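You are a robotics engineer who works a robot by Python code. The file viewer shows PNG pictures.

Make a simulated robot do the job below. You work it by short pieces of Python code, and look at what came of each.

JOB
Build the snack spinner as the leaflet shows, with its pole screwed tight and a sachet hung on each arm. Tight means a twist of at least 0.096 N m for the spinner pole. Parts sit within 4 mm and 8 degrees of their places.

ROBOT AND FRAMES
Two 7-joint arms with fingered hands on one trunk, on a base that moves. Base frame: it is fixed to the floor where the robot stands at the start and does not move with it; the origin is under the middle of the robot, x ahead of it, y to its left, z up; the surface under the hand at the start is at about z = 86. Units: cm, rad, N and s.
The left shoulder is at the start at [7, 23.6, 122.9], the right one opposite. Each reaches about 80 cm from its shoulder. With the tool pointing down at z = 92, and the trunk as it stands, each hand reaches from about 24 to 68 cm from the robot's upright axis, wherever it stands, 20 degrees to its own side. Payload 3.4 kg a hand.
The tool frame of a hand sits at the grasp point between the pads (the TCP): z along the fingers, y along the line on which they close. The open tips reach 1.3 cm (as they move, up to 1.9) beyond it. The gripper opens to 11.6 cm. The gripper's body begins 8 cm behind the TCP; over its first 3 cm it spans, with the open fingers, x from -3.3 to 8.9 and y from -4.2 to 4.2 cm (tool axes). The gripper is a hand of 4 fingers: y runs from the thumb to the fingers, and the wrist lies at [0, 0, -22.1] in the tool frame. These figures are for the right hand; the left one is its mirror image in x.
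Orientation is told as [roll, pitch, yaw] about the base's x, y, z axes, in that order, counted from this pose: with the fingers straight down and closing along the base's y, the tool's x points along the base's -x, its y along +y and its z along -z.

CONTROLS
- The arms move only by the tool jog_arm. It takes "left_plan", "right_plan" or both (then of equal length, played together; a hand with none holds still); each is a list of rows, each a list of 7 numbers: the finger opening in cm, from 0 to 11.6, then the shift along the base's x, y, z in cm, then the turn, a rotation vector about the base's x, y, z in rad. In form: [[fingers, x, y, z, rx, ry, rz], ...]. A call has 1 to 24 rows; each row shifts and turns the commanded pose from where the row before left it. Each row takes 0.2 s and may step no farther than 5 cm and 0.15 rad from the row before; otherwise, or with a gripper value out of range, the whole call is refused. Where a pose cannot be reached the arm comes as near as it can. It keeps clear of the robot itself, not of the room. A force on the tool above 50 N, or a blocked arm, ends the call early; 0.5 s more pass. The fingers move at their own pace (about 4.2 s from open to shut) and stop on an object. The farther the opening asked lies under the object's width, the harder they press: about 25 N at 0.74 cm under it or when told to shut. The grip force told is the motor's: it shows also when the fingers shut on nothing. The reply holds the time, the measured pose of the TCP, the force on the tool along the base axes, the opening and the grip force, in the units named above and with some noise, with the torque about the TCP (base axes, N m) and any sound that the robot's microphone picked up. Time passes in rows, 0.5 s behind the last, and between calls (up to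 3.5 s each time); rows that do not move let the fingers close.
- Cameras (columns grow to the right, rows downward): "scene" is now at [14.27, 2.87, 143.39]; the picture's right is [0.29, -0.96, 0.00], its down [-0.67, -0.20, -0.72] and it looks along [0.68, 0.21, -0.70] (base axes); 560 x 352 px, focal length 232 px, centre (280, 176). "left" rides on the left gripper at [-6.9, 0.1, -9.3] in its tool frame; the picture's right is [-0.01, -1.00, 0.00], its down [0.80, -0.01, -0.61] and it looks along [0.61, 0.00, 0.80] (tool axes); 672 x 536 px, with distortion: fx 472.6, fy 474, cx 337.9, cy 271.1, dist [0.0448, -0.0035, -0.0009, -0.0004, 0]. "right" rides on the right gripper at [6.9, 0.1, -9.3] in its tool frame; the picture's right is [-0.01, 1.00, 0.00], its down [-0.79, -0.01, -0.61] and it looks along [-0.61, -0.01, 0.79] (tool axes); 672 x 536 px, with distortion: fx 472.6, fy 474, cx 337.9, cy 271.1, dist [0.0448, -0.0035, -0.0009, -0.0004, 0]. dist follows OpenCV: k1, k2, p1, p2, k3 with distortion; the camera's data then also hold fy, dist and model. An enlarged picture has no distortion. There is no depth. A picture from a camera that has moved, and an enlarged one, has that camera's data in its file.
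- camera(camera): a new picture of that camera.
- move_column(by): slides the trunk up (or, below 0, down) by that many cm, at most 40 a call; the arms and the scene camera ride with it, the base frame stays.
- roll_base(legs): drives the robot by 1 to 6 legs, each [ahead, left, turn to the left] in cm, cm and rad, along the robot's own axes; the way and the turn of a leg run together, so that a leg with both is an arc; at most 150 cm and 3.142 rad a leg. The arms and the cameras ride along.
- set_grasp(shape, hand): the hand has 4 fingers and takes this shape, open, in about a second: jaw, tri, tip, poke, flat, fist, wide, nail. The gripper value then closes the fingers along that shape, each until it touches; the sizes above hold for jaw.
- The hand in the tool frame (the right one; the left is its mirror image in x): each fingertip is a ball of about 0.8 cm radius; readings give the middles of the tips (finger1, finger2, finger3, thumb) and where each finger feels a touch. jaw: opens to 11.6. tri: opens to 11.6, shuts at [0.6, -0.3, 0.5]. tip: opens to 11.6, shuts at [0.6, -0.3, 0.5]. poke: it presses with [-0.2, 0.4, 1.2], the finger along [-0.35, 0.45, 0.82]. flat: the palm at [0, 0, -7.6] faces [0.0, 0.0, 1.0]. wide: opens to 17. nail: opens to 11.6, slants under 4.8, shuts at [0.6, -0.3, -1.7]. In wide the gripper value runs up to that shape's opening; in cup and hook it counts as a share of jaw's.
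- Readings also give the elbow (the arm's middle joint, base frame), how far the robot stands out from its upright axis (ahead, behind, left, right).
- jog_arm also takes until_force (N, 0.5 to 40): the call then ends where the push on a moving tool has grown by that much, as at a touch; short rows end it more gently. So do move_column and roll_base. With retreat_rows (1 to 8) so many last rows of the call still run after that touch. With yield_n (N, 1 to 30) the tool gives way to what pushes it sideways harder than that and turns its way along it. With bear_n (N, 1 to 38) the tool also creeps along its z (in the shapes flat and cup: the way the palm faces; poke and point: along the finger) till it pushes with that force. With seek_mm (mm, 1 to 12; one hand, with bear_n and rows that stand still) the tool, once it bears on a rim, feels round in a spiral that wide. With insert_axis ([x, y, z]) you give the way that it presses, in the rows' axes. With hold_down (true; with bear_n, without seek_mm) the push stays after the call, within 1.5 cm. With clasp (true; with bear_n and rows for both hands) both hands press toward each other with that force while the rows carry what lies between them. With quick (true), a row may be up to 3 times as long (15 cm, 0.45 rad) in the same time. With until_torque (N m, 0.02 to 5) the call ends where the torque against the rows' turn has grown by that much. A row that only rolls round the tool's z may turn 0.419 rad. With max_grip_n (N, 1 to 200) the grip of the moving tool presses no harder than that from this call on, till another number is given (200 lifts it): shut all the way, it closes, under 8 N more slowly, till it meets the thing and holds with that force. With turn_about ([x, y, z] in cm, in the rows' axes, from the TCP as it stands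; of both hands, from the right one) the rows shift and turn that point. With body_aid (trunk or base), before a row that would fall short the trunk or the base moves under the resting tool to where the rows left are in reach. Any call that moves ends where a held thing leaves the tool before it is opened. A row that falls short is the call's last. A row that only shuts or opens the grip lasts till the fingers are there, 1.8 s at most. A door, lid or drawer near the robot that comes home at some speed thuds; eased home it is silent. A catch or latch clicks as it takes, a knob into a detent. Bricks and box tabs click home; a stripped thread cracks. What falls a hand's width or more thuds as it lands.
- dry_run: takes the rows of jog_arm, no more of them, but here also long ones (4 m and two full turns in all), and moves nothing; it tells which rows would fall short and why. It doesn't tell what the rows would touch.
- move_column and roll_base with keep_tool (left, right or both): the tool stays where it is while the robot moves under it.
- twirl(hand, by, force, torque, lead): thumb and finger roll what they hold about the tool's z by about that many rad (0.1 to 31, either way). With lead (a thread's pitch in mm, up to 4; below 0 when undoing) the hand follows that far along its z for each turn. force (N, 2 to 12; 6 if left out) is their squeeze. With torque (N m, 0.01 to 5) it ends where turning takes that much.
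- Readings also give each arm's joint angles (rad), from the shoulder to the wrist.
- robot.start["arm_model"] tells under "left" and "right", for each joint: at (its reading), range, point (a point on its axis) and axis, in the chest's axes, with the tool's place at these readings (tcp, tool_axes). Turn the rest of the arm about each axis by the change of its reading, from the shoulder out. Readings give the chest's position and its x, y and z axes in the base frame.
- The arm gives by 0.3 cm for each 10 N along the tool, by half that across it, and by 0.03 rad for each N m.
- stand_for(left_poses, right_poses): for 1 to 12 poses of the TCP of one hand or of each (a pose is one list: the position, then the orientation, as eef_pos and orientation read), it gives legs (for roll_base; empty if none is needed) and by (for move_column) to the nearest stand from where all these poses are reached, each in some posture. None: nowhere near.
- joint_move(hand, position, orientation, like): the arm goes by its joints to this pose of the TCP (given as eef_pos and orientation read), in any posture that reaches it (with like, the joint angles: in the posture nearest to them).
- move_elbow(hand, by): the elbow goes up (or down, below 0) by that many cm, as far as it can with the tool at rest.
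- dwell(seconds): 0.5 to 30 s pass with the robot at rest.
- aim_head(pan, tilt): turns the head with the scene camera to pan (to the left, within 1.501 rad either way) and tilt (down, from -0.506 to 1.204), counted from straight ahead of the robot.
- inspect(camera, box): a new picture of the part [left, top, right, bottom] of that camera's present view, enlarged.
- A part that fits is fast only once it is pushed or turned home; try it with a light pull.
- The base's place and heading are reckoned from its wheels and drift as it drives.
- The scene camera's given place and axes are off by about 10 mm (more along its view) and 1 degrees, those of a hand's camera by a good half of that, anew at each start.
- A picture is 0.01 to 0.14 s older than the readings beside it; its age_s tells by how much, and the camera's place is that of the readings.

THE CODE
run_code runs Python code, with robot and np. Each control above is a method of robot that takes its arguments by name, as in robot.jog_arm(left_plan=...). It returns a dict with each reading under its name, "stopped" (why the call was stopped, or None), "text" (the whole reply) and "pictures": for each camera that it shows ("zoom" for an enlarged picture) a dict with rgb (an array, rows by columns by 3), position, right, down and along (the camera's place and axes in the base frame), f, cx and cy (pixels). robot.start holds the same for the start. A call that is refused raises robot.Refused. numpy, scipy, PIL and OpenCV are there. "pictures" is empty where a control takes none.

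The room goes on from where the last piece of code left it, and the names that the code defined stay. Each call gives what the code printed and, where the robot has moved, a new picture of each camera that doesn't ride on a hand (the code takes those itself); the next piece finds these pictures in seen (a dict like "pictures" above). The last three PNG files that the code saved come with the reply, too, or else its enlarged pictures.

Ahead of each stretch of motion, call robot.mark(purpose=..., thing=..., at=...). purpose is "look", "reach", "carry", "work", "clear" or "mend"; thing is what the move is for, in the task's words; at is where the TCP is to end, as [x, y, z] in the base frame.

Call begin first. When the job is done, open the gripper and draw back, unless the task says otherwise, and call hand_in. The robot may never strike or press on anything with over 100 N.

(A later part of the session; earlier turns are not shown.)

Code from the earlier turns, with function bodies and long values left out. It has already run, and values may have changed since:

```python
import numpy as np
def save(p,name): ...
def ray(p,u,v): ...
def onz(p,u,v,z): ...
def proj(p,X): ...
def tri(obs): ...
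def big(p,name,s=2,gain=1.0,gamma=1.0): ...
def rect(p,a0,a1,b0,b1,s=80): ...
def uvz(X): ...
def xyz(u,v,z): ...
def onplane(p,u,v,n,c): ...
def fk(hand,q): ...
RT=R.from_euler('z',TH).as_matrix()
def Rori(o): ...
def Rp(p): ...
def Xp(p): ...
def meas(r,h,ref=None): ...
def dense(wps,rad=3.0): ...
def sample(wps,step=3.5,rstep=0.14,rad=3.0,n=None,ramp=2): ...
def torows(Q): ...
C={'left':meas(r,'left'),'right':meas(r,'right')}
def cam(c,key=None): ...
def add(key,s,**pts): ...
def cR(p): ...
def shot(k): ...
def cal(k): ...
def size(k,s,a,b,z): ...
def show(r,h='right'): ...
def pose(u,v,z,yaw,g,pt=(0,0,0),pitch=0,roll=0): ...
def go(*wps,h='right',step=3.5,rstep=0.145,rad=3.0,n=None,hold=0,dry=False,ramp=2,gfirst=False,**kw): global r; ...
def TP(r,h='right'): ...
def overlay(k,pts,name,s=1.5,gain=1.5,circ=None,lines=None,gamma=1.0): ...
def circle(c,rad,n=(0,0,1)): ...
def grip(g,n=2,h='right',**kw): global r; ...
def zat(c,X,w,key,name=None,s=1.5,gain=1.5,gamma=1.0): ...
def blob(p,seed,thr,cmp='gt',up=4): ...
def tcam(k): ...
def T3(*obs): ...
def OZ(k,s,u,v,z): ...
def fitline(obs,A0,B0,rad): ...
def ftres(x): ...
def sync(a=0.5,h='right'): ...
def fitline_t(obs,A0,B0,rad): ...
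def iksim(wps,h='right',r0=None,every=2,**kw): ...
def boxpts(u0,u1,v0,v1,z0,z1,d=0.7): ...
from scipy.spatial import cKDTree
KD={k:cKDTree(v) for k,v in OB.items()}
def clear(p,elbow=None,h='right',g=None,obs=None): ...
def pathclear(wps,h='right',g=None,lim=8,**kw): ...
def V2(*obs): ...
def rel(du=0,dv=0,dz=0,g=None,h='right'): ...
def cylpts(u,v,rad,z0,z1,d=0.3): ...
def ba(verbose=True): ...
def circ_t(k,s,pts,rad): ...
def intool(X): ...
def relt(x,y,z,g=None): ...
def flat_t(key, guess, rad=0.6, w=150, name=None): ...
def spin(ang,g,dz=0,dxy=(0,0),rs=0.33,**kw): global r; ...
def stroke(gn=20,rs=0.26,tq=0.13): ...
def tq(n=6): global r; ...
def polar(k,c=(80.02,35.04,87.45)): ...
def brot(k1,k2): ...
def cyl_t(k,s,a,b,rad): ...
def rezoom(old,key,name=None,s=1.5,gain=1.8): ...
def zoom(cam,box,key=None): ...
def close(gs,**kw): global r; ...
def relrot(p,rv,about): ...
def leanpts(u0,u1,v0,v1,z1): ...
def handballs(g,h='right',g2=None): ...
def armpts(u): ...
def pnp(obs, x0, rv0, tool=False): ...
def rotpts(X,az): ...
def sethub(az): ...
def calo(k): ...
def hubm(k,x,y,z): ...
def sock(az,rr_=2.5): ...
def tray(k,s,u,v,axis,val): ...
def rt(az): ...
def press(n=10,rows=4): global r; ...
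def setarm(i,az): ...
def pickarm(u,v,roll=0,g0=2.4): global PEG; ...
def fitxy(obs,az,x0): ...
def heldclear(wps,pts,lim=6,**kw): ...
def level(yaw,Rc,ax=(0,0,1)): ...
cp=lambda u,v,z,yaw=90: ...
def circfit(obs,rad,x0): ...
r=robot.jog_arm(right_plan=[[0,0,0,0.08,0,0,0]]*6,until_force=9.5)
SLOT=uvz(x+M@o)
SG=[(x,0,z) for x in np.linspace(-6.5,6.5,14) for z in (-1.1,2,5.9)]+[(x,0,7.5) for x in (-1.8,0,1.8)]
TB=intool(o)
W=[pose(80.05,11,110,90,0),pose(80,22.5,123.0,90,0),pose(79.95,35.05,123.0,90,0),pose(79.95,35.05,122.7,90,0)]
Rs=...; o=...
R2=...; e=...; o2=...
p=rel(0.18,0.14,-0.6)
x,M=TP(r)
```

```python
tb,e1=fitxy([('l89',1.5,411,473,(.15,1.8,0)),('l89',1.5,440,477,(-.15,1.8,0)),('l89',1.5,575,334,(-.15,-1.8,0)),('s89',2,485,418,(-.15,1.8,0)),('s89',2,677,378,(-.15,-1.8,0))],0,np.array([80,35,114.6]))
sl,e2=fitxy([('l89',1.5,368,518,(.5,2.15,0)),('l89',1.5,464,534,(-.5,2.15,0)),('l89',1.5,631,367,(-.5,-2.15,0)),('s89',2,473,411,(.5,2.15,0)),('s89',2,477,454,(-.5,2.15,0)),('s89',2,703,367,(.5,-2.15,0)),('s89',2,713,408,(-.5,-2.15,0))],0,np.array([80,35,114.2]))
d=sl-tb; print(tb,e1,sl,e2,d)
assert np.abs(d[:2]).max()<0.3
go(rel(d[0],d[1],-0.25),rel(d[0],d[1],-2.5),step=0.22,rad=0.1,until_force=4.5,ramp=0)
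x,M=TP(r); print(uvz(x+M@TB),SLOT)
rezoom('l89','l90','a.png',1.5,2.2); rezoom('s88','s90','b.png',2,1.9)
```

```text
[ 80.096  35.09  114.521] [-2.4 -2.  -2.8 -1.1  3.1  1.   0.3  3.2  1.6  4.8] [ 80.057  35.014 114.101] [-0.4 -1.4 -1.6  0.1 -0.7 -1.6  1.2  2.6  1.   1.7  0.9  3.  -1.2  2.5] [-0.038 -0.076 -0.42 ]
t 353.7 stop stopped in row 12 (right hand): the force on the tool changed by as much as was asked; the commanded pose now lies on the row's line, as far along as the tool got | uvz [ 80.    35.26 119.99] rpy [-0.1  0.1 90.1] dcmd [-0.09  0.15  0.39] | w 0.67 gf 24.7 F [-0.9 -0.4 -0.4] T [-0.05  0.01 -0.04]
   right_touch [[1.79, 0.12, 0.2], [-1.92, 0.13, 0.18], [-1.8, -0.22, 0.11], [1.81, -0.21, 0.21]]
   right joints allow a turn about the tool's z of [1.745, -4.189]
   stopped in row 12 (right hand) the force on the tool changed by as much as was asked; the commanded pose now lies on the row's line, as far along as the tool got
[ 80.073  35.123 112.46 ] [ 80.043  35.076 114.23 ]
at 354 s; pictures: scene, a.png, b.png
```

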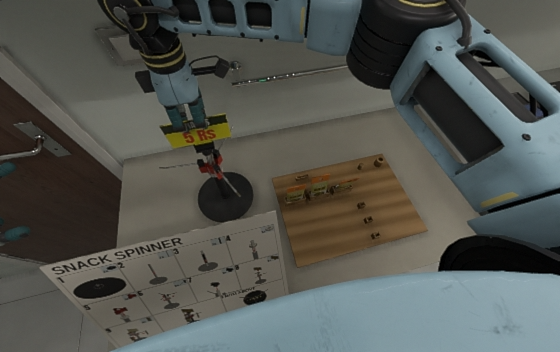

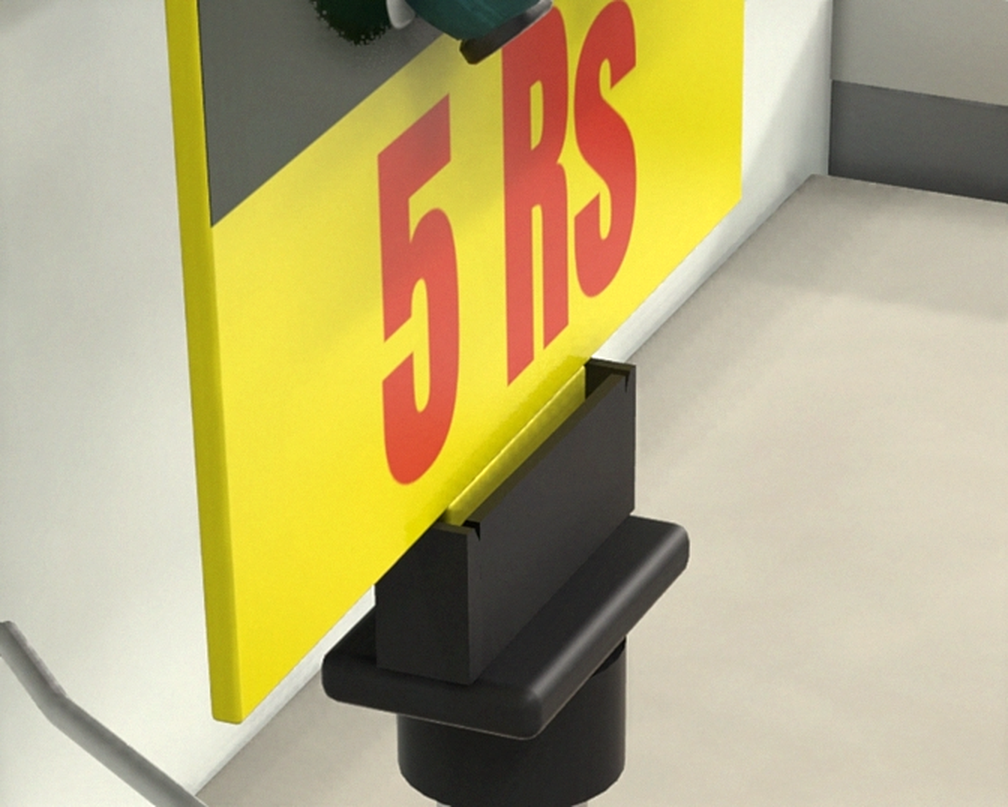

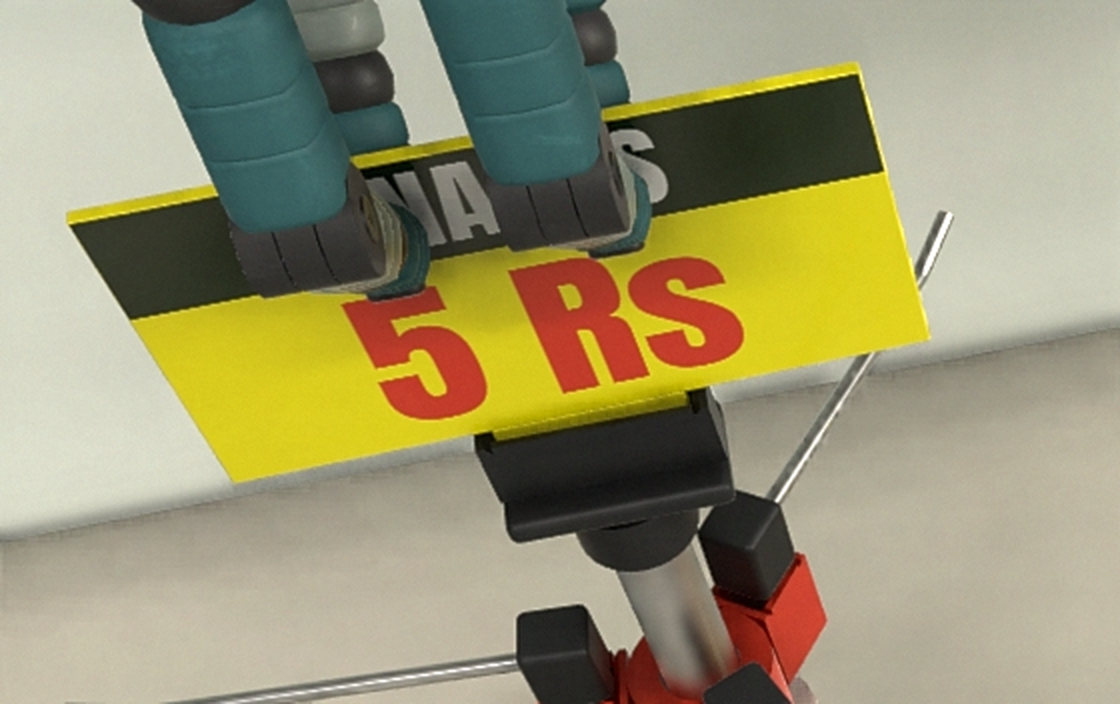

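```python
robot.mark(purpose="work",thing="press the sign home",at=list(xyz(*C['right'][:3])))
press(7,3)
robot.mark(purpose="clear",thing="sign",at=list(xyz(*C['right'][:3])))
grip(1.8,1)
KD['sign']=cKDTree(boxpts(79.85,80.2,28.55,41.6,114.2,121.25,.3))
rezoom('s88','s91','a.png',2,1.9)
zat('scene',(72.5,6,93),93,'s91b','b.png',2,1.5)
zat('left',(72.5,6,93),112,'l91','c.png',1.5,1.8)
```

```text
t 354.5 stop None | uvz [ 79.92  35.29 119.96] rpy [-0.2 -0.1 90.1] dcmd [-0.09  0.02 -0.03] | w 0.67 gf 25.4 F [-0.3 -0.2  6.7] T [ 0.08 -0.05  0.07]
   left_mean force [0.0, -0.19, -0.06]
   right_mean force [-0.18, 0.19, 5.08]
   right_touch [[1.79, 0.14, 0.2], [-1.93, 0.06, 0.19], [-1.86, -0.19, 0.25], [1.95, -0.2, 0.2]]
   right joints allow a turn about the tool's z of [1.745, -4.189]
t 356.8 stop None | uvz [ 79.99  35.22 120.13] rpy [-0.1  0.1 90.1] dcmd [ 0.07 -0.06  0.17] | w 1.84 gf 0.0 F [-0.5  0.1  0.5] T [0.   0.01 0.03]
   left_mean force [0.03, -0.01, 0.07]
   right_mean force [-0.16, -0.12, -0.1]
   right joints allow a turn about the tool's z of [1.745, -4.189]
[[1.9, 1.58, 0.38], [-1.92, 1.7, 0.39], [-1.91, -1.63, 0.38], [1.9, -1.69, 0.53]]
at 357 s; pictures: scene, a.png, b.png, c.png
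```

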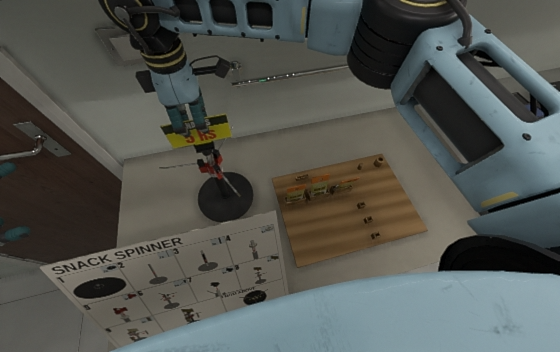

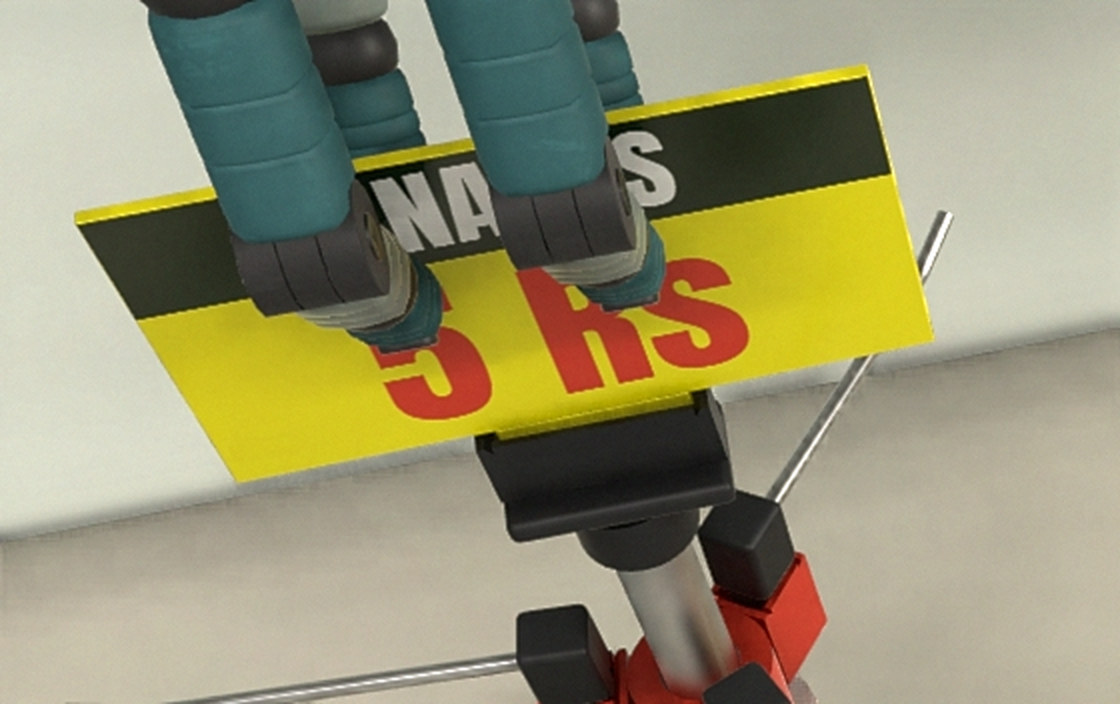

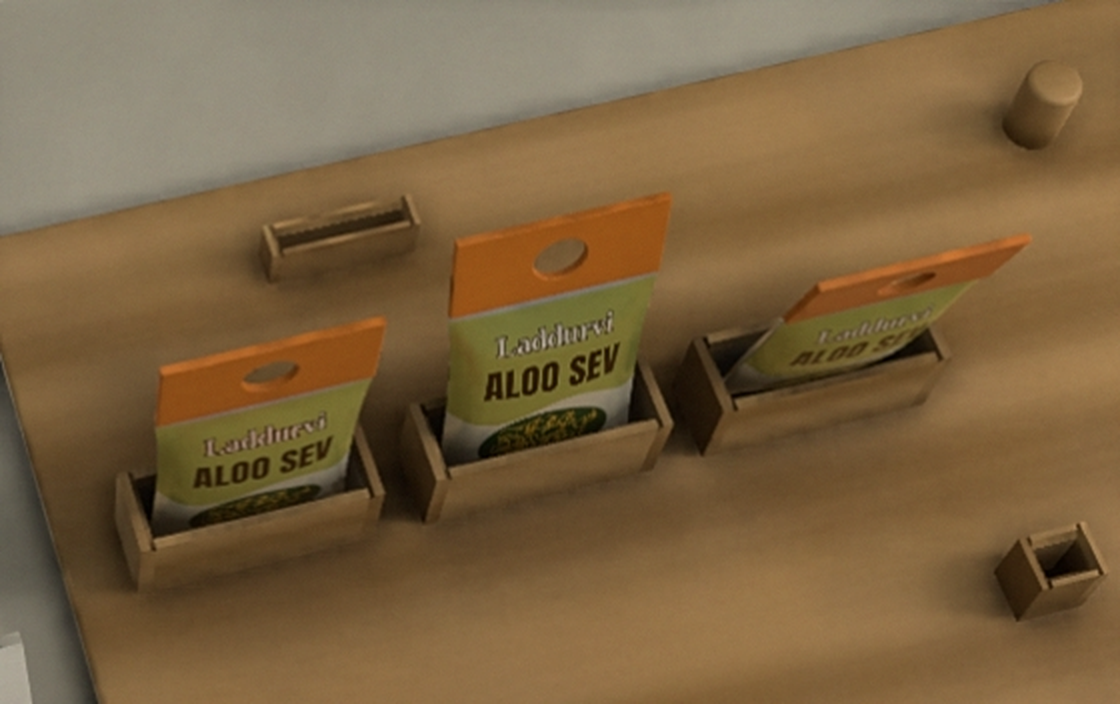

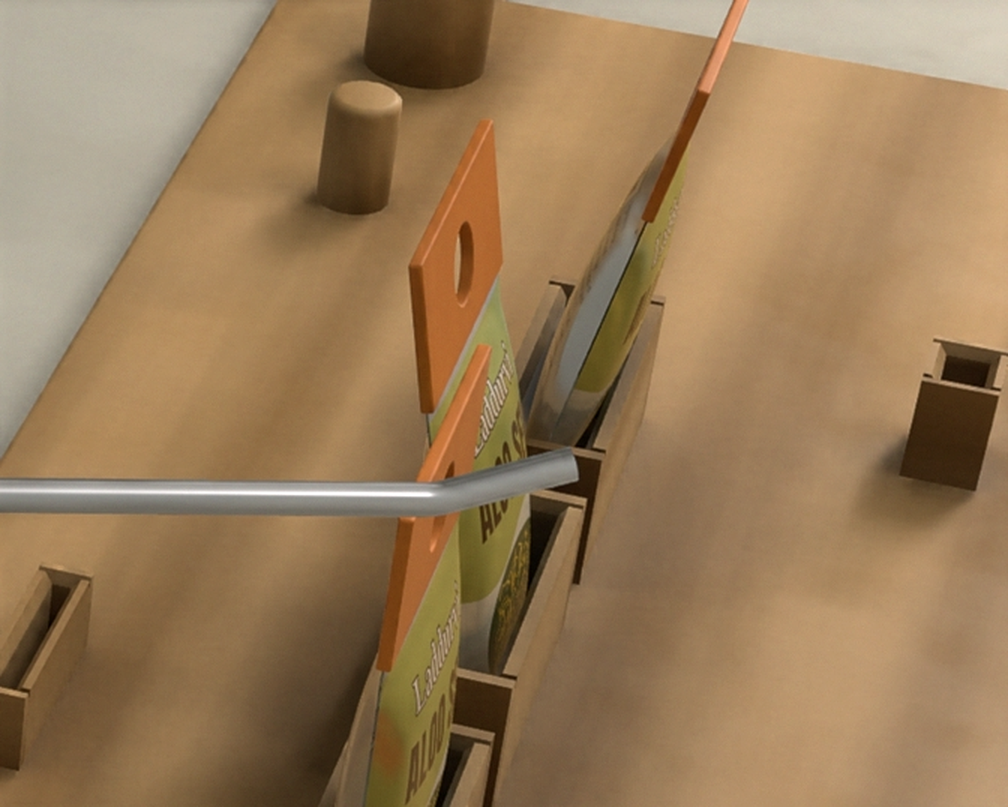

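```python
TL,TR,BL,BR,HO=(-.1,2.75,1.35),(-.1,-2.75,1.35),(-.1,2.75,-1.25),(-.1,-2.75,-1.25),(-.1,0,0)
S={}
S[3]=pnp([('s91b',2,161,370,TL),('s91b',2,386,321,TR),('s91b',2,157,426,BL),('s91b',2,374,376,BR),('s91b',2,270,376,HO),('l91',1.5,415,519,TL),('l91',1.5,392,671,BL),('l91',1.5,492,348,TR)],[72.4,14,96],[0,0,0])
S[2]=pnp([('s91b',2,455,243,TL),('s91b',2,672,196,TR),('s91b',2,450,317,BL),('s91b',2,657,271,BR),('s91b',2,561,257,HO),('l91',1.5,424,267,TL),('l91',1.5,433,411,BL),('l91',1.5,494,122,TR),('l91',1.5,503,270,BR)],[74,6,96],[0,0,0])
S[1]=pnp([('s91b',2,820,289,TL),('s91b',2,1032,241,TR),('s91b',2,783,323,BL),('s91b',2,986,277,BR),('s91b',2,907,284,HO),('l91',1.5,711,94,TL),('l91',1.5,654,222,BL),('l71',1.5,521,234,TR)],[71,-2,96],[0,0,0])
for k in S: print(k,S[k][0],S[k][1].as_euler('xyz',degrees=True),S[k][2])
big(zoom('scene',[150,105,270,215],'s92'),'a.png',2.5,1.6)
zat('left',(80,33,108),260,'l92','b.png',1.5,1.8)
big(cam('right','R92'),'c.png',1.5,1.5)
```

```text
3 [72.289 14.083 95.789] [ 0.455 -0.494  0.604] [ 0.9  6.3 -0.4  4.7  0.3  2.3 -0.5  1.8  0.   3.  -0.3  0.2 -1.  -6.4
 -1.  -1.2]
2 [73.678  6.195 95.57 ] [ 0.424 11.529  0.279] [ 1.4  5.9 -0.7  5.5  0.3  3.   0.3  2.4 -0.8  4.9 -1.  -0.1 -0.3 -3.5
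 -0.2  0.4 -0.8 -8.8]
1 [70.955 -1.824 95.81 ] [ -2.81  -13.314   0.618] [-1.9  5.  -0.7  1.9  2.1  1.6  4.1 -1.6 -0.3  1.3 -0.5 -0.6 -0.2 -8.1
 -0.6  0.5]
at 357 s; pictures: a.png, b.png, c.png
```

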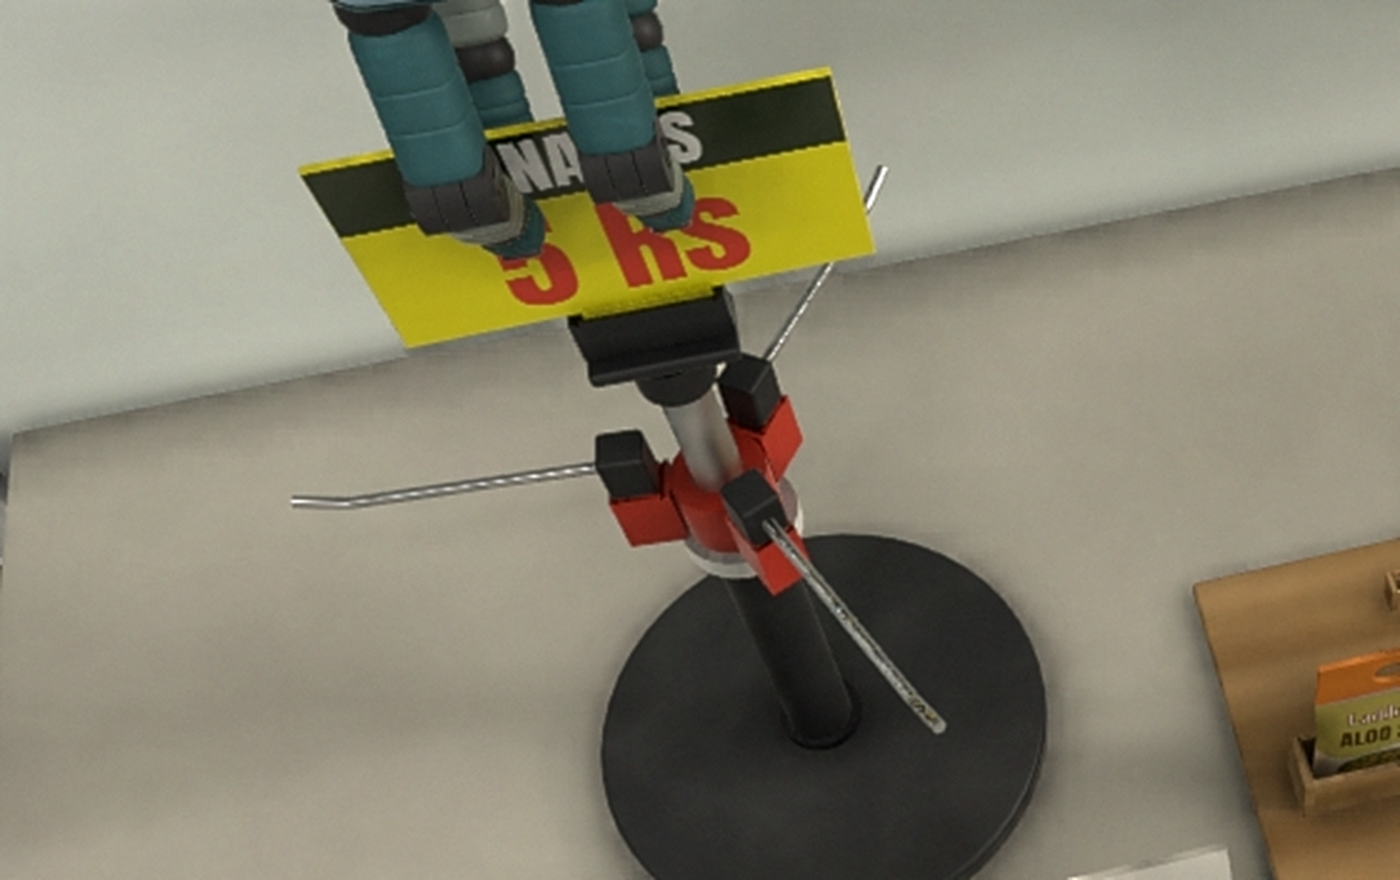

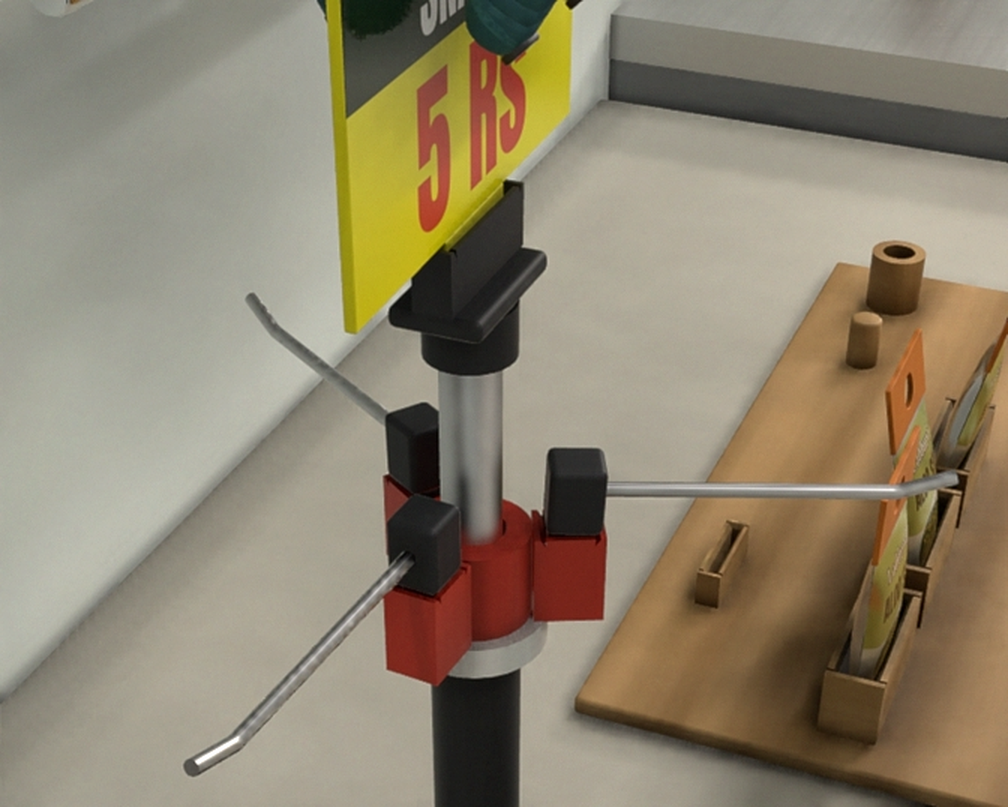

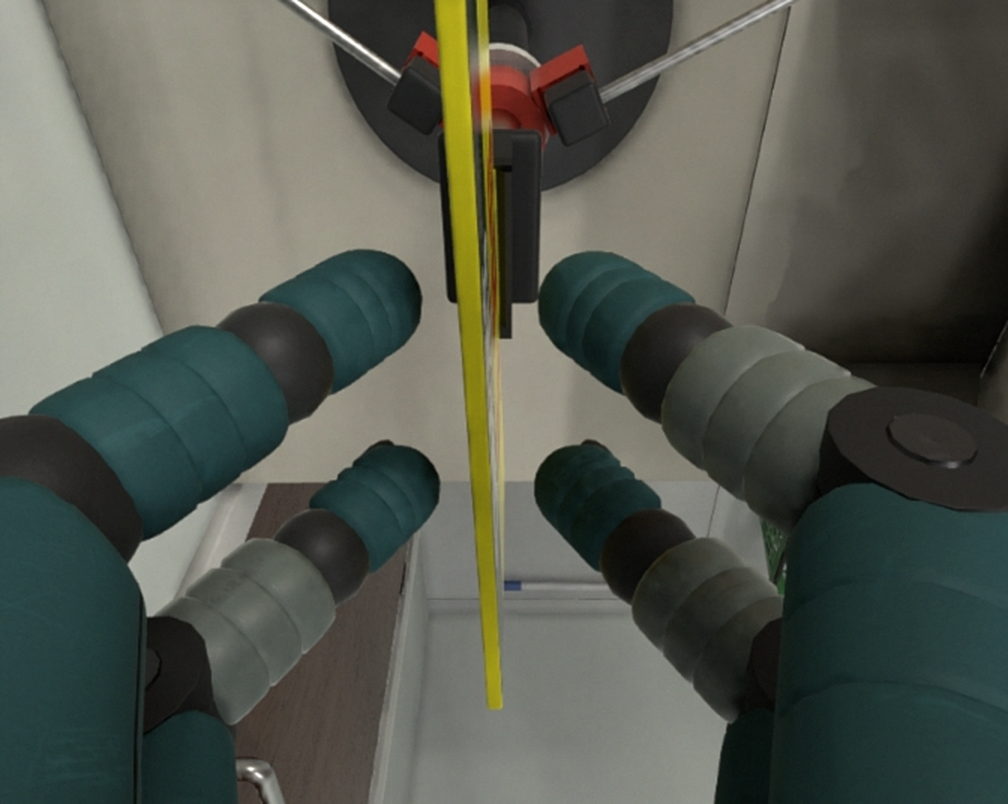

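```python
def pol(X): d=np.array(X)[:2]-np.array([80.03,35.04]); return np.round([np.hypot(*d),np.degrees(np.arctan2(d[1],d[0]))%360,X[2]],2)
for n,a,b in [('t325',(884,168),(249,297)),('b325',(869,209),(275,331)),('t205',(941,729),(957,479)),('b205',(912,703),(897,491)),('r205',(768,522),(607,488)),('t85',(291,501),(192,768)),('b85',(349,505),(238,741))]:
    X,e=T3(('s92',2.5,*a),('l92',1.5,*b)); print(n,X,pol(X),e)
HP=np.array([0,0,0.35])
def hang(az,rr,z=106.75,g=0,pitch=0,roll=0,hp=None):
    return pose(80.03+rr*np.cos(np.radians(az)),35.05+rr*np.sin(np.radians(az)),z,az-90,g,HP if hp is None else hp,pitch=pitch,roll=roll)
def reach(p): return round(float(np.linalg.norm(p[:3]+RT.T@Rp(p)@np.array([0,0,-22.1])-[38.3,4.9,139])),1)
for az,rr,pi,ro in [(325,14,10,0),(325,14,-10,0),(325,14,10,5),(325,14,10,-5),(325,11,6,0),(325,7.6,0,0),(325,7.6,2,0),(205,14,0,0),(205,14,0,5),(205,14,0,-5),(205,7.6,0,0),(180,13.5,0,0),(180,13.5,0,10),(180,7.6,0,0)]:
    p=hang(az,rr,pitch=pi,roll=ro); print(az,rr,pi,ro,reach(p),{k:v for k,v in clear(p,g=1.5 if rr<8 else 0).items() if v<4 and k[0]!='w'})
```

```text
t325 [ 90.493  27.925 106.555] [ 12.65 325.79 106.56] [0.07, 0.07]
b325 [ 89.213  28.728 106.066] [ 11.14 325.5  106.07] [0.06, 0.06]
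t205 [ 68.621  29.626 106.536] [ 12.63 205.39 106.54] [0.08, 0.08]
b205 [ 69.938  30.321 106.182] [ 11.14 205.06 106.18] [0.0, 0.0]
r205 [ 76.903  33.621 106.554] [  3.43 204.41 106.55] [0.1, 0.1]
t85 [ 80.949  47.661 107.   ] [ 12.65  85.84 107.  ] [0.1, 0.1]
b85 [ 80.739  46.121 106.555] [ 11.1   86.34 106.56] [0.07, 0.07]
325 14 10 0 55.3 {'rail': 1.8}
325 14 -10 0 61.8 {'rail': 1.0}
325 14 10 5 54.3 {'rail': 2.1}
325 14 10 -5 56.4 {'rail': 1.5}
325 11 6 0 54.9 {'sign': 3.4}
325 7.6 0 0 55.3 {'pole': 2.0, 'hub': 2.2, 'cap': 0.7, 'sign': 1.3}
325 7.6 2 0 54.6 {'pole': 2.0, 'hub': 2.2, 'cap': 0.8, 'sign': 1.0}
205 14 0 0 39.1 {'leaf': 1.8}
205 14 0 5 40.9 {'leaf': 2.2}
205 14 0 -5 37.3 {'leaf': 1.3}
205 7.6 0 0 45.1 {'pole': 2.0, 'hub': 2.2, 'cap': 0.7, 'sign': 1.9}
180 13.5 0 0 42.4 {'leaf': 1.5}
180 13.5 0 10 45.2 {'leaf': 2.4}
180 7.6 0 0 46.6 {'pole': 2.0, 'hub': 2.2, 'cap': 1.4, 'sign': 3.0}
at 357 s; pictures: none, as the robot has not moved
```

```python
W=[pose(80.1,33.5,122.9,90,1.8),pose(80.1,24,122.9,90,1.8),pose(72.5,14.0,112,90,1.6),pose(72.5,14.0,99.6,90,1.6)]
pathclear(W,rad=2,lim=4); 
robot.mark(purpose="reach",thing="first sachet",at=list(xyz(72.35,14.1,96.4)))
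go(*W,rad=2)
zat('right',(72.35,14.1,96.5),440,'r93','a.png',1.5,1.5)
rezoom('s91b','s93','b.png',2,1.5)
```

```text
{'s2': (2.4, 44), 's3': (1.4, 44), 'shelf': (0.8, 6), 'sign': (0.6, 0)} 45
t 360.1 stop None | uvz [72.47 14.02 99.68] rpy [-0.1  0.1 90.1] dcmd [-0.03  0.02  0.08] | w 1.67 gf 0.1 F [ 0.3  1.  -1. ] T [-0.03 -0.04  0.01]
   right joints allow a turn about the tool's z of [1.745, -4.189]
at 360 s; pictures: scene, a.png, b.png
```

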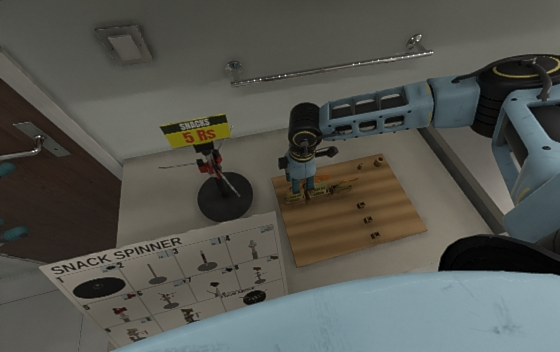

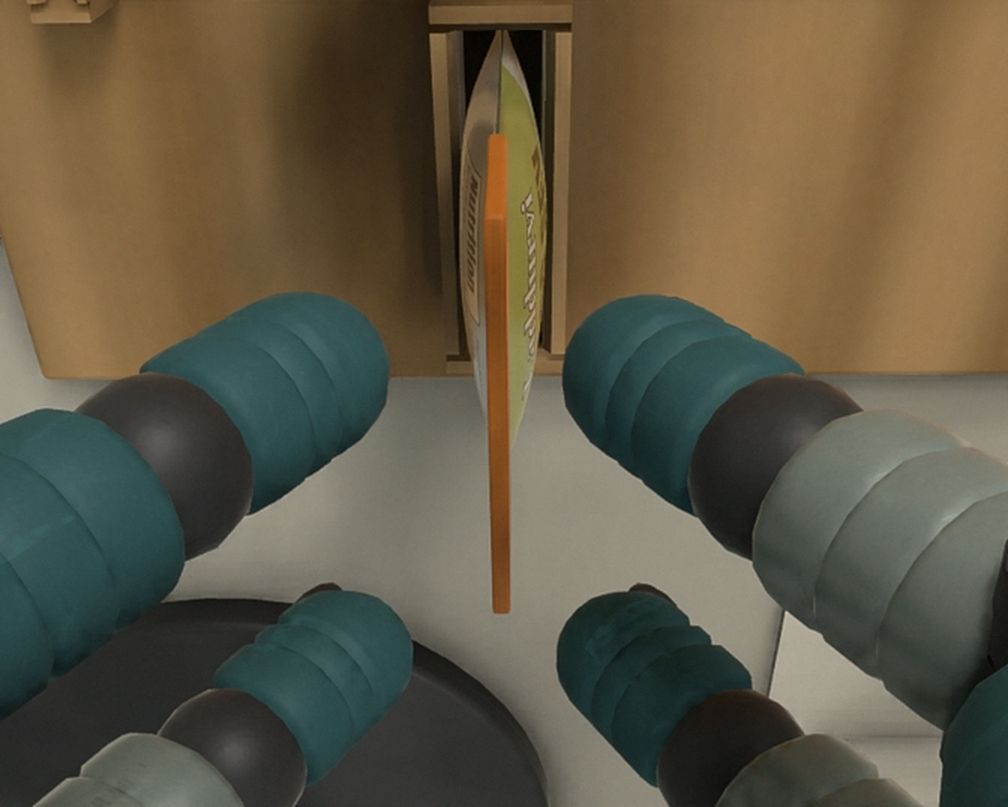

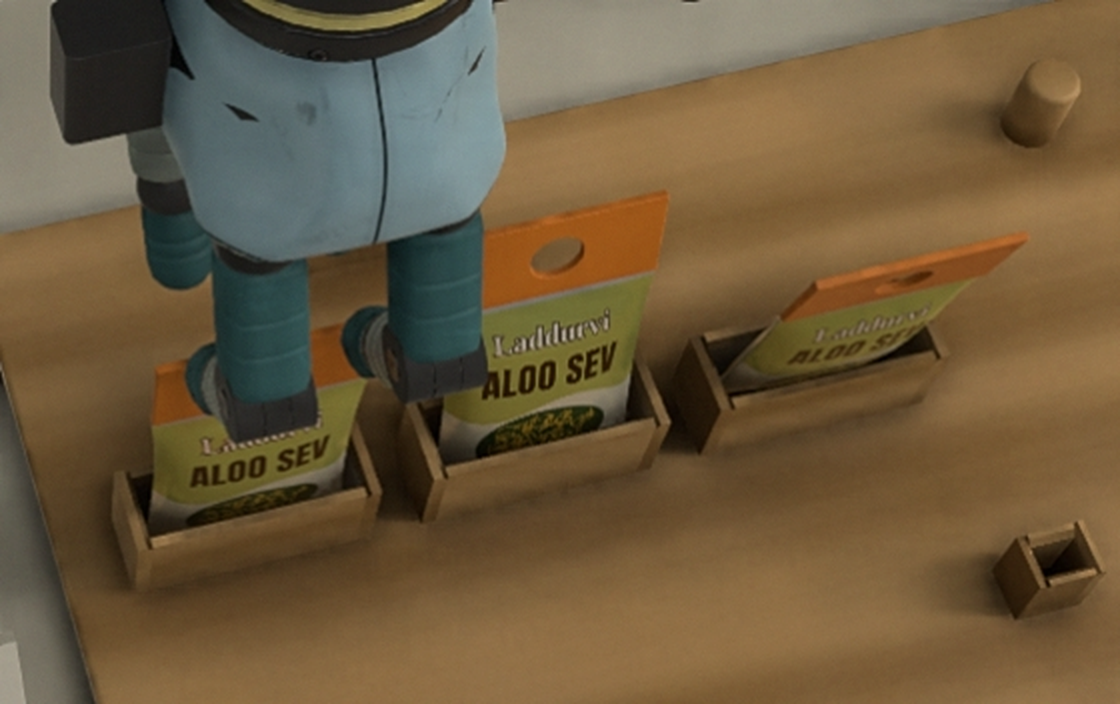

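```python
a=OZ('r93',1.5,495,219,97.25); b=OZ('r93',1.5,501.5,613,97.25); c=(a+b)/2; print(a,b,np.linalg.norm(a-b),intool(c))
m=meas(r,'right',C['right']); d=c-m[:3]
go(rel(d[0]-0.05,d[1],-1.0),rel(d[0]-0.05,d[1],96.45-m[2]),step=1.0,rad=0.5,until_force=3)
print(intool(a),intool(b))
rezoom('r93','r94','a.png',1.5,1.5); rezoom('l91','l94','b.png')
```

```text
[72.421 11.458 97.25 ] [72.394 16.956 97.25 ] 5.49751259406939 [-0.192  0.07   2.429]
t 362.0 stop None | uvz [72.18 14.28 96.21] rpy [-0.2  0.1 90. ] dcmd [-0.2   0.09 -0.16] | w 1.71 gf 0.0 F [-0.7 -0.5  0.5] T [ 0.03 -0.01  0.  ]
   right joints allow a turn about the tool's z of [1.92, -4.189]
[ 2.822 -0.245 -1.033] [-2.676 -0.219 -1.044]
at 362 s; pictures: scene, a.png, b.png
```

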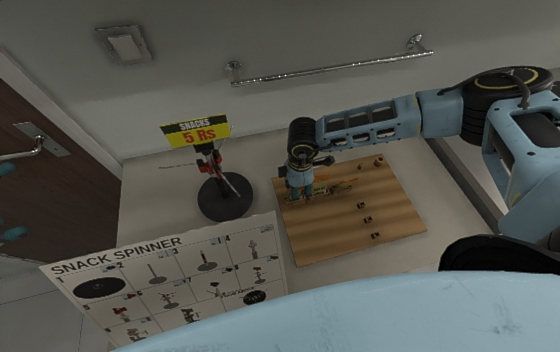

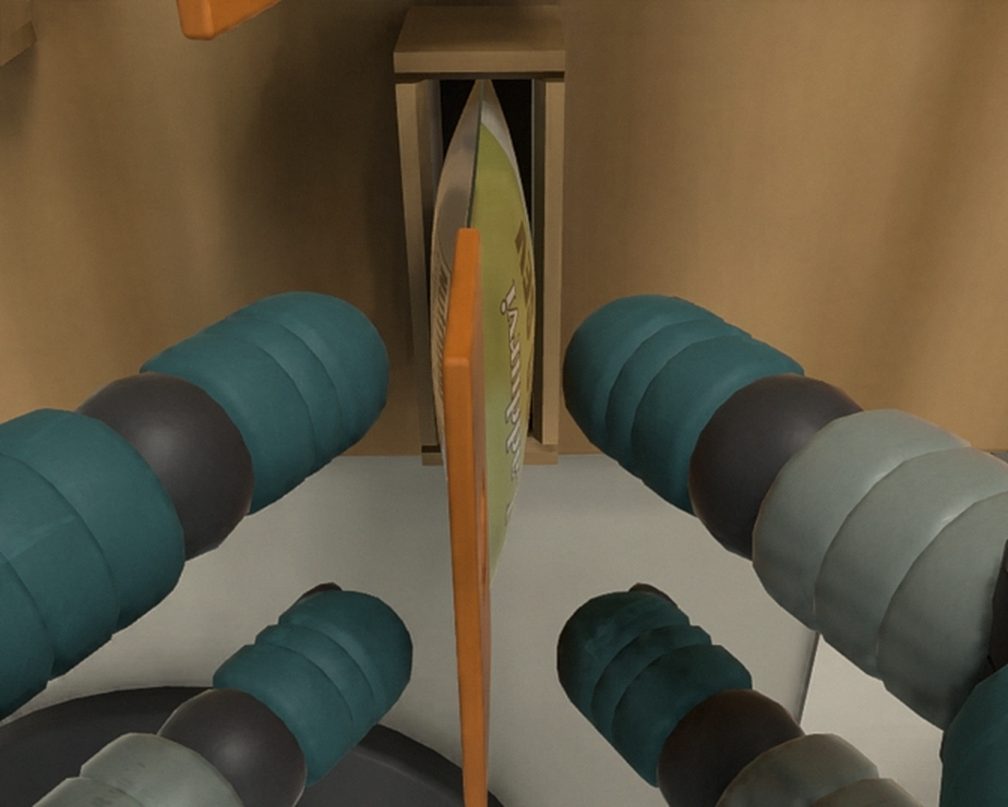

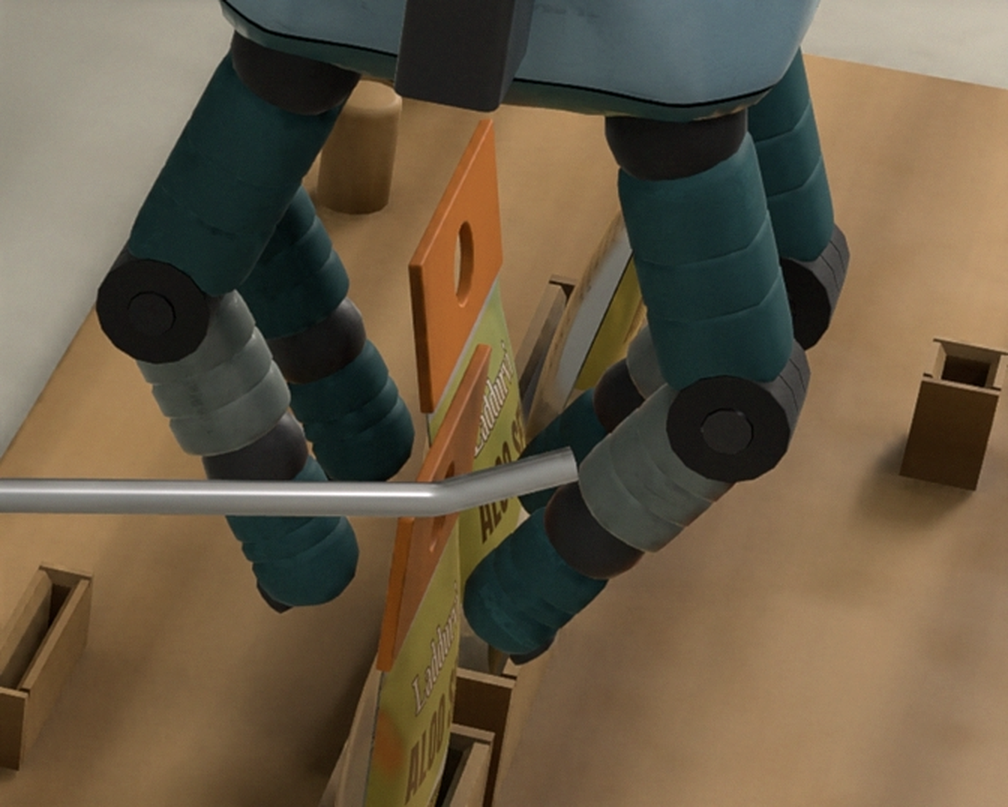

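```python
close([1.2,0.8,0.4,0.0,0.0,0.0])
assert all(t is not None for t in r['right_touch'])
robot.mark(purpose="carry",thing="first sachet onto the far arm",at=list(xyz(*hang(325.6,7.6,106.4)[:3])))
go(rel(0,0,4.0),step=1.2,until_force=5,ramp=1)
big(cam('right','R95'),'a.png',1.5,1.5); rezoom('s91b','s95','b.png',2,1.5); zat('left',(72.3,14.2,96),150,'l95','c.png',1.5,1.8)
```

```text
t 364.0 stop None | uvz [72.17 14.31 96.2 ] rpy [-0.2  0.1 90. ] dcmd [-0.21  0.12 -0.17] | w 0.89 gf 24.9 F [0.  0.2 0.9] T [ 0.03 -0.02  0.  ]
   left_mean force [-0.12, -0.01, 0.01]
   right_mean force [-0.14, -0.1, -0.04]
   right_touch [[1.8, 0.03, 0.1], [-1.87, 0.17, 0.2], [-1.8, -0.16, 0.16], [1.91, -0.14, 0.24]]
   right joints allow a turn about the tool's z of [1.92, -4.189]
[[1.85, 0.66, 0.11], [-1.92, 0.63, 0.2], [-1.88, -0.6, 0.18], [1.93, -0.59, 0.13]]
t 366.1 stop None | uvz [ 72.21  14.08 100.1 ] rpy [-0.2  0.2 90. ] dcmd [-0.17 -0.11 -0.27] | w 0.89 gf 24.3 F [ 0.4 -0.7 -0.8] T [ 0.05 -0.02 -0.02]
   right_touch [[1.86, 0.13, 0.12], [-1.89, 0.11, 0.14], [-1.84, -0.08, 0.21], [1.85, -0.17, 0.03]]
   right joints allow a turn about the tool's z of [1.745, -4.189]
at 366 s; pictures: scene, a.png, b.png, c.png
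```

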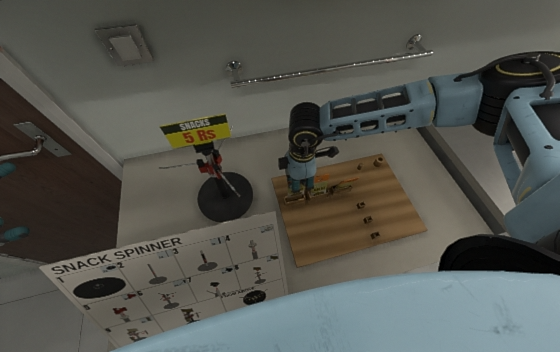

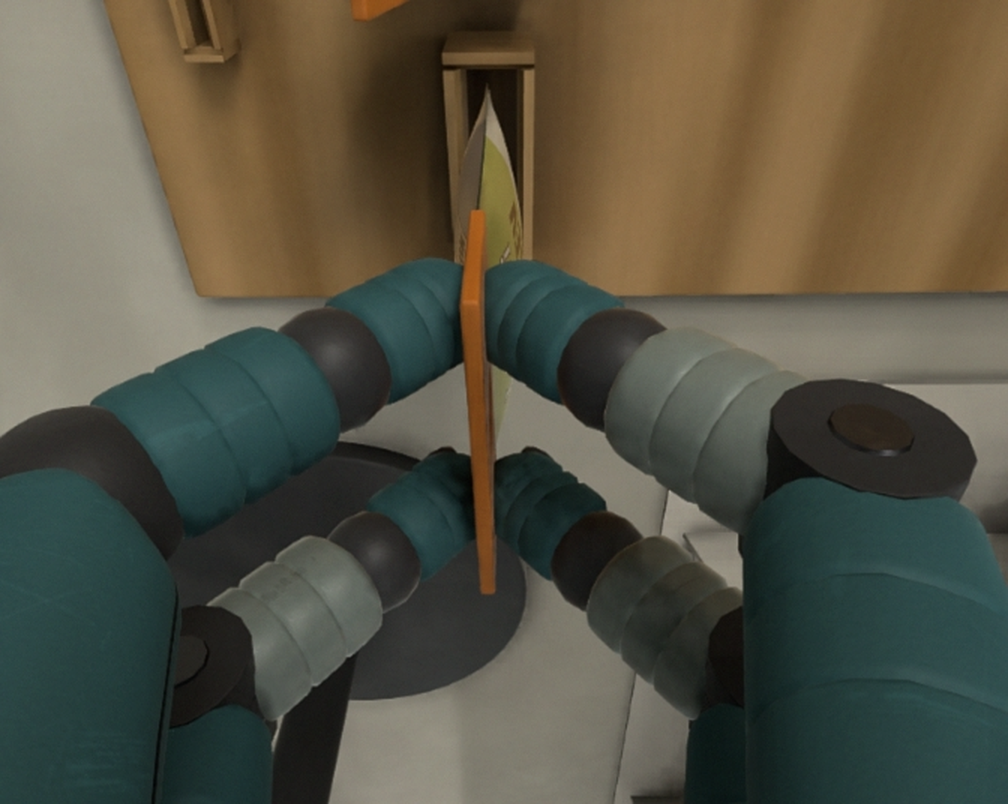

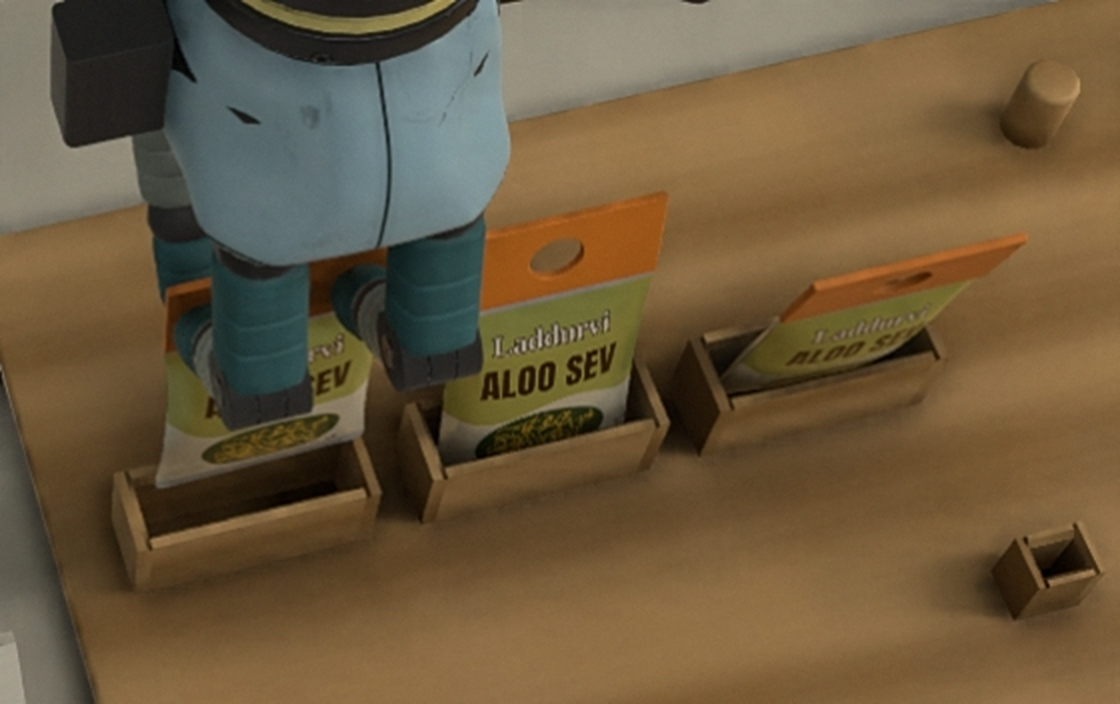

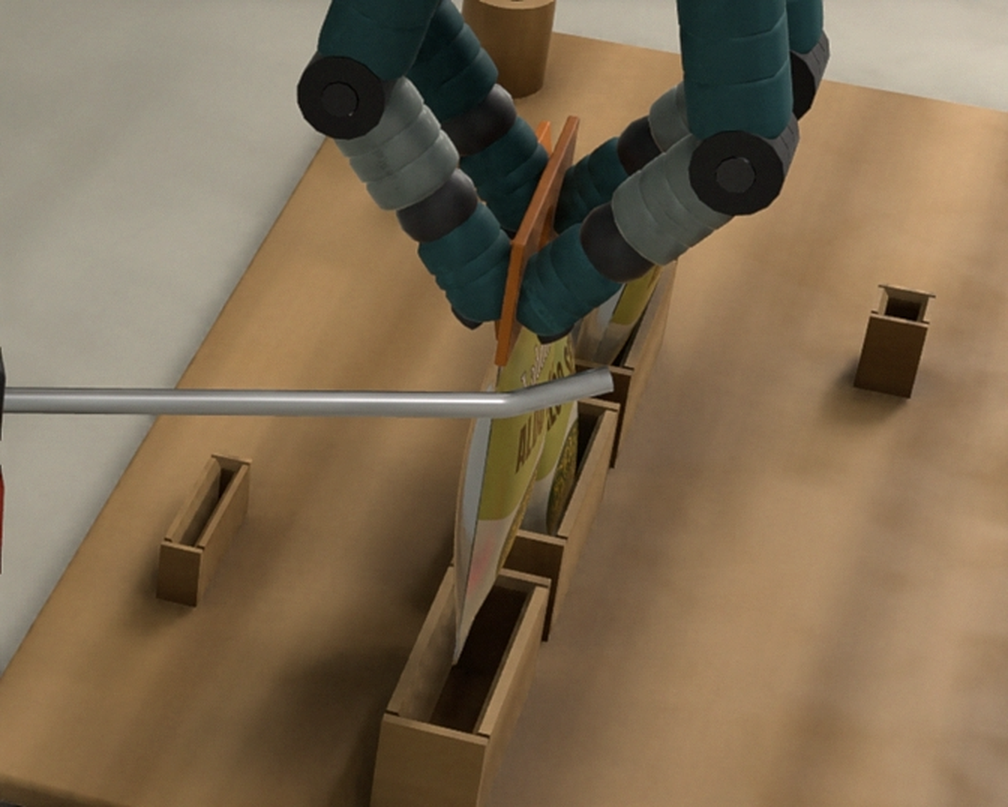

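```python
def inhand(k,s,qs):
    # near top, far top, near header bottom, near sachet bottom (tool frame, mid-plane)
    ms=[(2.75,0,-1.35),(-2.75,0,-1.35),(2.75,0,1.25),(2.75,0,9.05)]
    return pnp([(k,s,*q,m) for q,m in zip(qs,ms)],[0,0,0],[0,0,0],tool=True)
HP,Rh,e=inhand('R95',1.5,[(470,305),(488,594),(478,211),(488,86)]); print(HP,Rh.as_euler('xyz',degrees=True),e)
KD.pop('s3',None)
SP=[HP+Rh.apply((x,0,z)) for x in (-2.75,2.75) for z in (-1.35,2,5,9.05)]
A=325.7
W=[pose(76,14.5,106.5,110,0),pose(88,19,107.2,205,0,pitch=6),hang(A,15,106.7,pitch=10,roll=5),hang(A,13.7,106.7,pitch=10,roll=5)]
pathclear(W,rad=2.5,lim=5); heldclear(W,SP,rad=2.5); print([reach(p) for p in W]); iksim(W,every=3)
print(KD['rail'].data.min(0),KD['rail'].data.max(0))
```

```text
[0.052 0.02  0.074] [ 0.021  0.083 -0.928] [ 0.2 -0.9  0.   0.1 -0.4  4.6  0.1 -0.4]
{'s2': (3.1, 0), 'rail': (1.6, 52), 'w2': (0.3, 50), 'sign': (4.7, 54)} 55
held {'s2': (2.1, 0), 'rail': (4.9, 65), 'h2': (2.7, 0), 'h3': (1.7, 0), 'w2': (2.8, 68)} 69
[40.3, 50.3, 55.0, 54.3]
0 [ 1.4   0.73 -1.89  1.88 -1.84  1.2   1.22] elb [ 60. -11. 134.] wr [ 72.  14. 123.]
3 [ 1.49  0.71 -1.85  1.84 -1.72  1.27  0.88] elb [ 61. -11. 136.] wr [ 75.  14. 127.]
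6 [ 1.53  0.63 -1.83  1.71 -1.66  1.31  0.42] elb [ 62.  -9. 137.] wr [ 78.  16. 129.]
9 [ 1.53  0.55 -1.82  1.58 -1.66  1.3  -0.03] elb [ 63.  -7. 137.] wr [ 80.  17. 129.]
12 [ 1.53  0.48 -1.81  1.45 -1.64  1.27 -0.49] elb [ 64.  -5. 137.] wr [ 83.  18. 129.]
15 [ 1.51  0.4  -1.8   1.3  -1.62  1.24 -0.97] elb [ 65.  -3. 137.] wr [ 85.  18. 129.]
18 [ 1.48  0.23 -1.77  1.07 -1.61  1.2  -1.43] elb [ 66.   2. 136.] wr [ 87.  22. 129.]
21 [ 1.46  0.1  -1.76  0.94 -1.61  1.16 -1.67] elb [ 66.   5. 135.] wr [ 88.  25. 128.]
[ 98. -22. 110.] [101.  32. 114.]
at 366 s; pictures: none, as the robot has not moved
```

```python
cam('scene','S96'); print(T3(('S96',1,232,83),('L86',1.5,320,146)))
W=[pose(76,14.5,107.5,110,0),pose(88,19,109,205,0,pitch=6),hang(A,15.0,109,pitch=10,roll=4),hang(A,13.7,106.8,pitch=10,roll=4)]
pathclear(W,rad=1.5,lim=5); heldclear(W,[HP+Rh.apply((x,0,z)) for x in (-2.75,-1.4,0,1.4,2.75) for z in (-1.35,1,2,3,5,9.05)],rad=1.5)
go(*W,rad=1.5)
x,M=TP(r); H=uvz(x+M@HP); print(H,pol(H))
zat('right',H,400,'r97','a.png',1.5,1.5); zat('scene',H,93,'s97','b.png',2,1.6); zat('left',H,112,'l97','c.png',1.5,2)
```

```text
(array([ 98.123,  25.553, 114.355]), [0.16, 0.16])
{'s2': (3.1, 0), 'rail': (1.4, 53), 'w2': (0.9, 55), 'sign': (4.9, 56)} 57
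held {'s2': (2.1, 0), 'rail': (4.6, 66), 'h2': (2.7, 0), 'h3': (1.7, 0), 'w2': (1.3, 71)} 72
t 370.9 stop None | uvz [ 91.48  27.2  106.61] rpy [  4.1  10.1 235.7] dcmd [ 0.19 -0.09 -0.25] | w 0.81 gf 24.7 F [-0.4 -0.4  0.4] T [0.01 0.02 0.01]
   right_touch [[1.86, 0.1, 0.16], [-1.84, 0.13, 0.2], [-1.85, -0.06, 0.2], [1.91, -0.23, 0.15]]
   right joints allow a turn about the tool's z of [4.712, -1.222]
[ 91.533  27.242 106.548] [ 13.9  325.87 106.55]
at 371 s; pictures: scene, a.png, b.png, c.png
```

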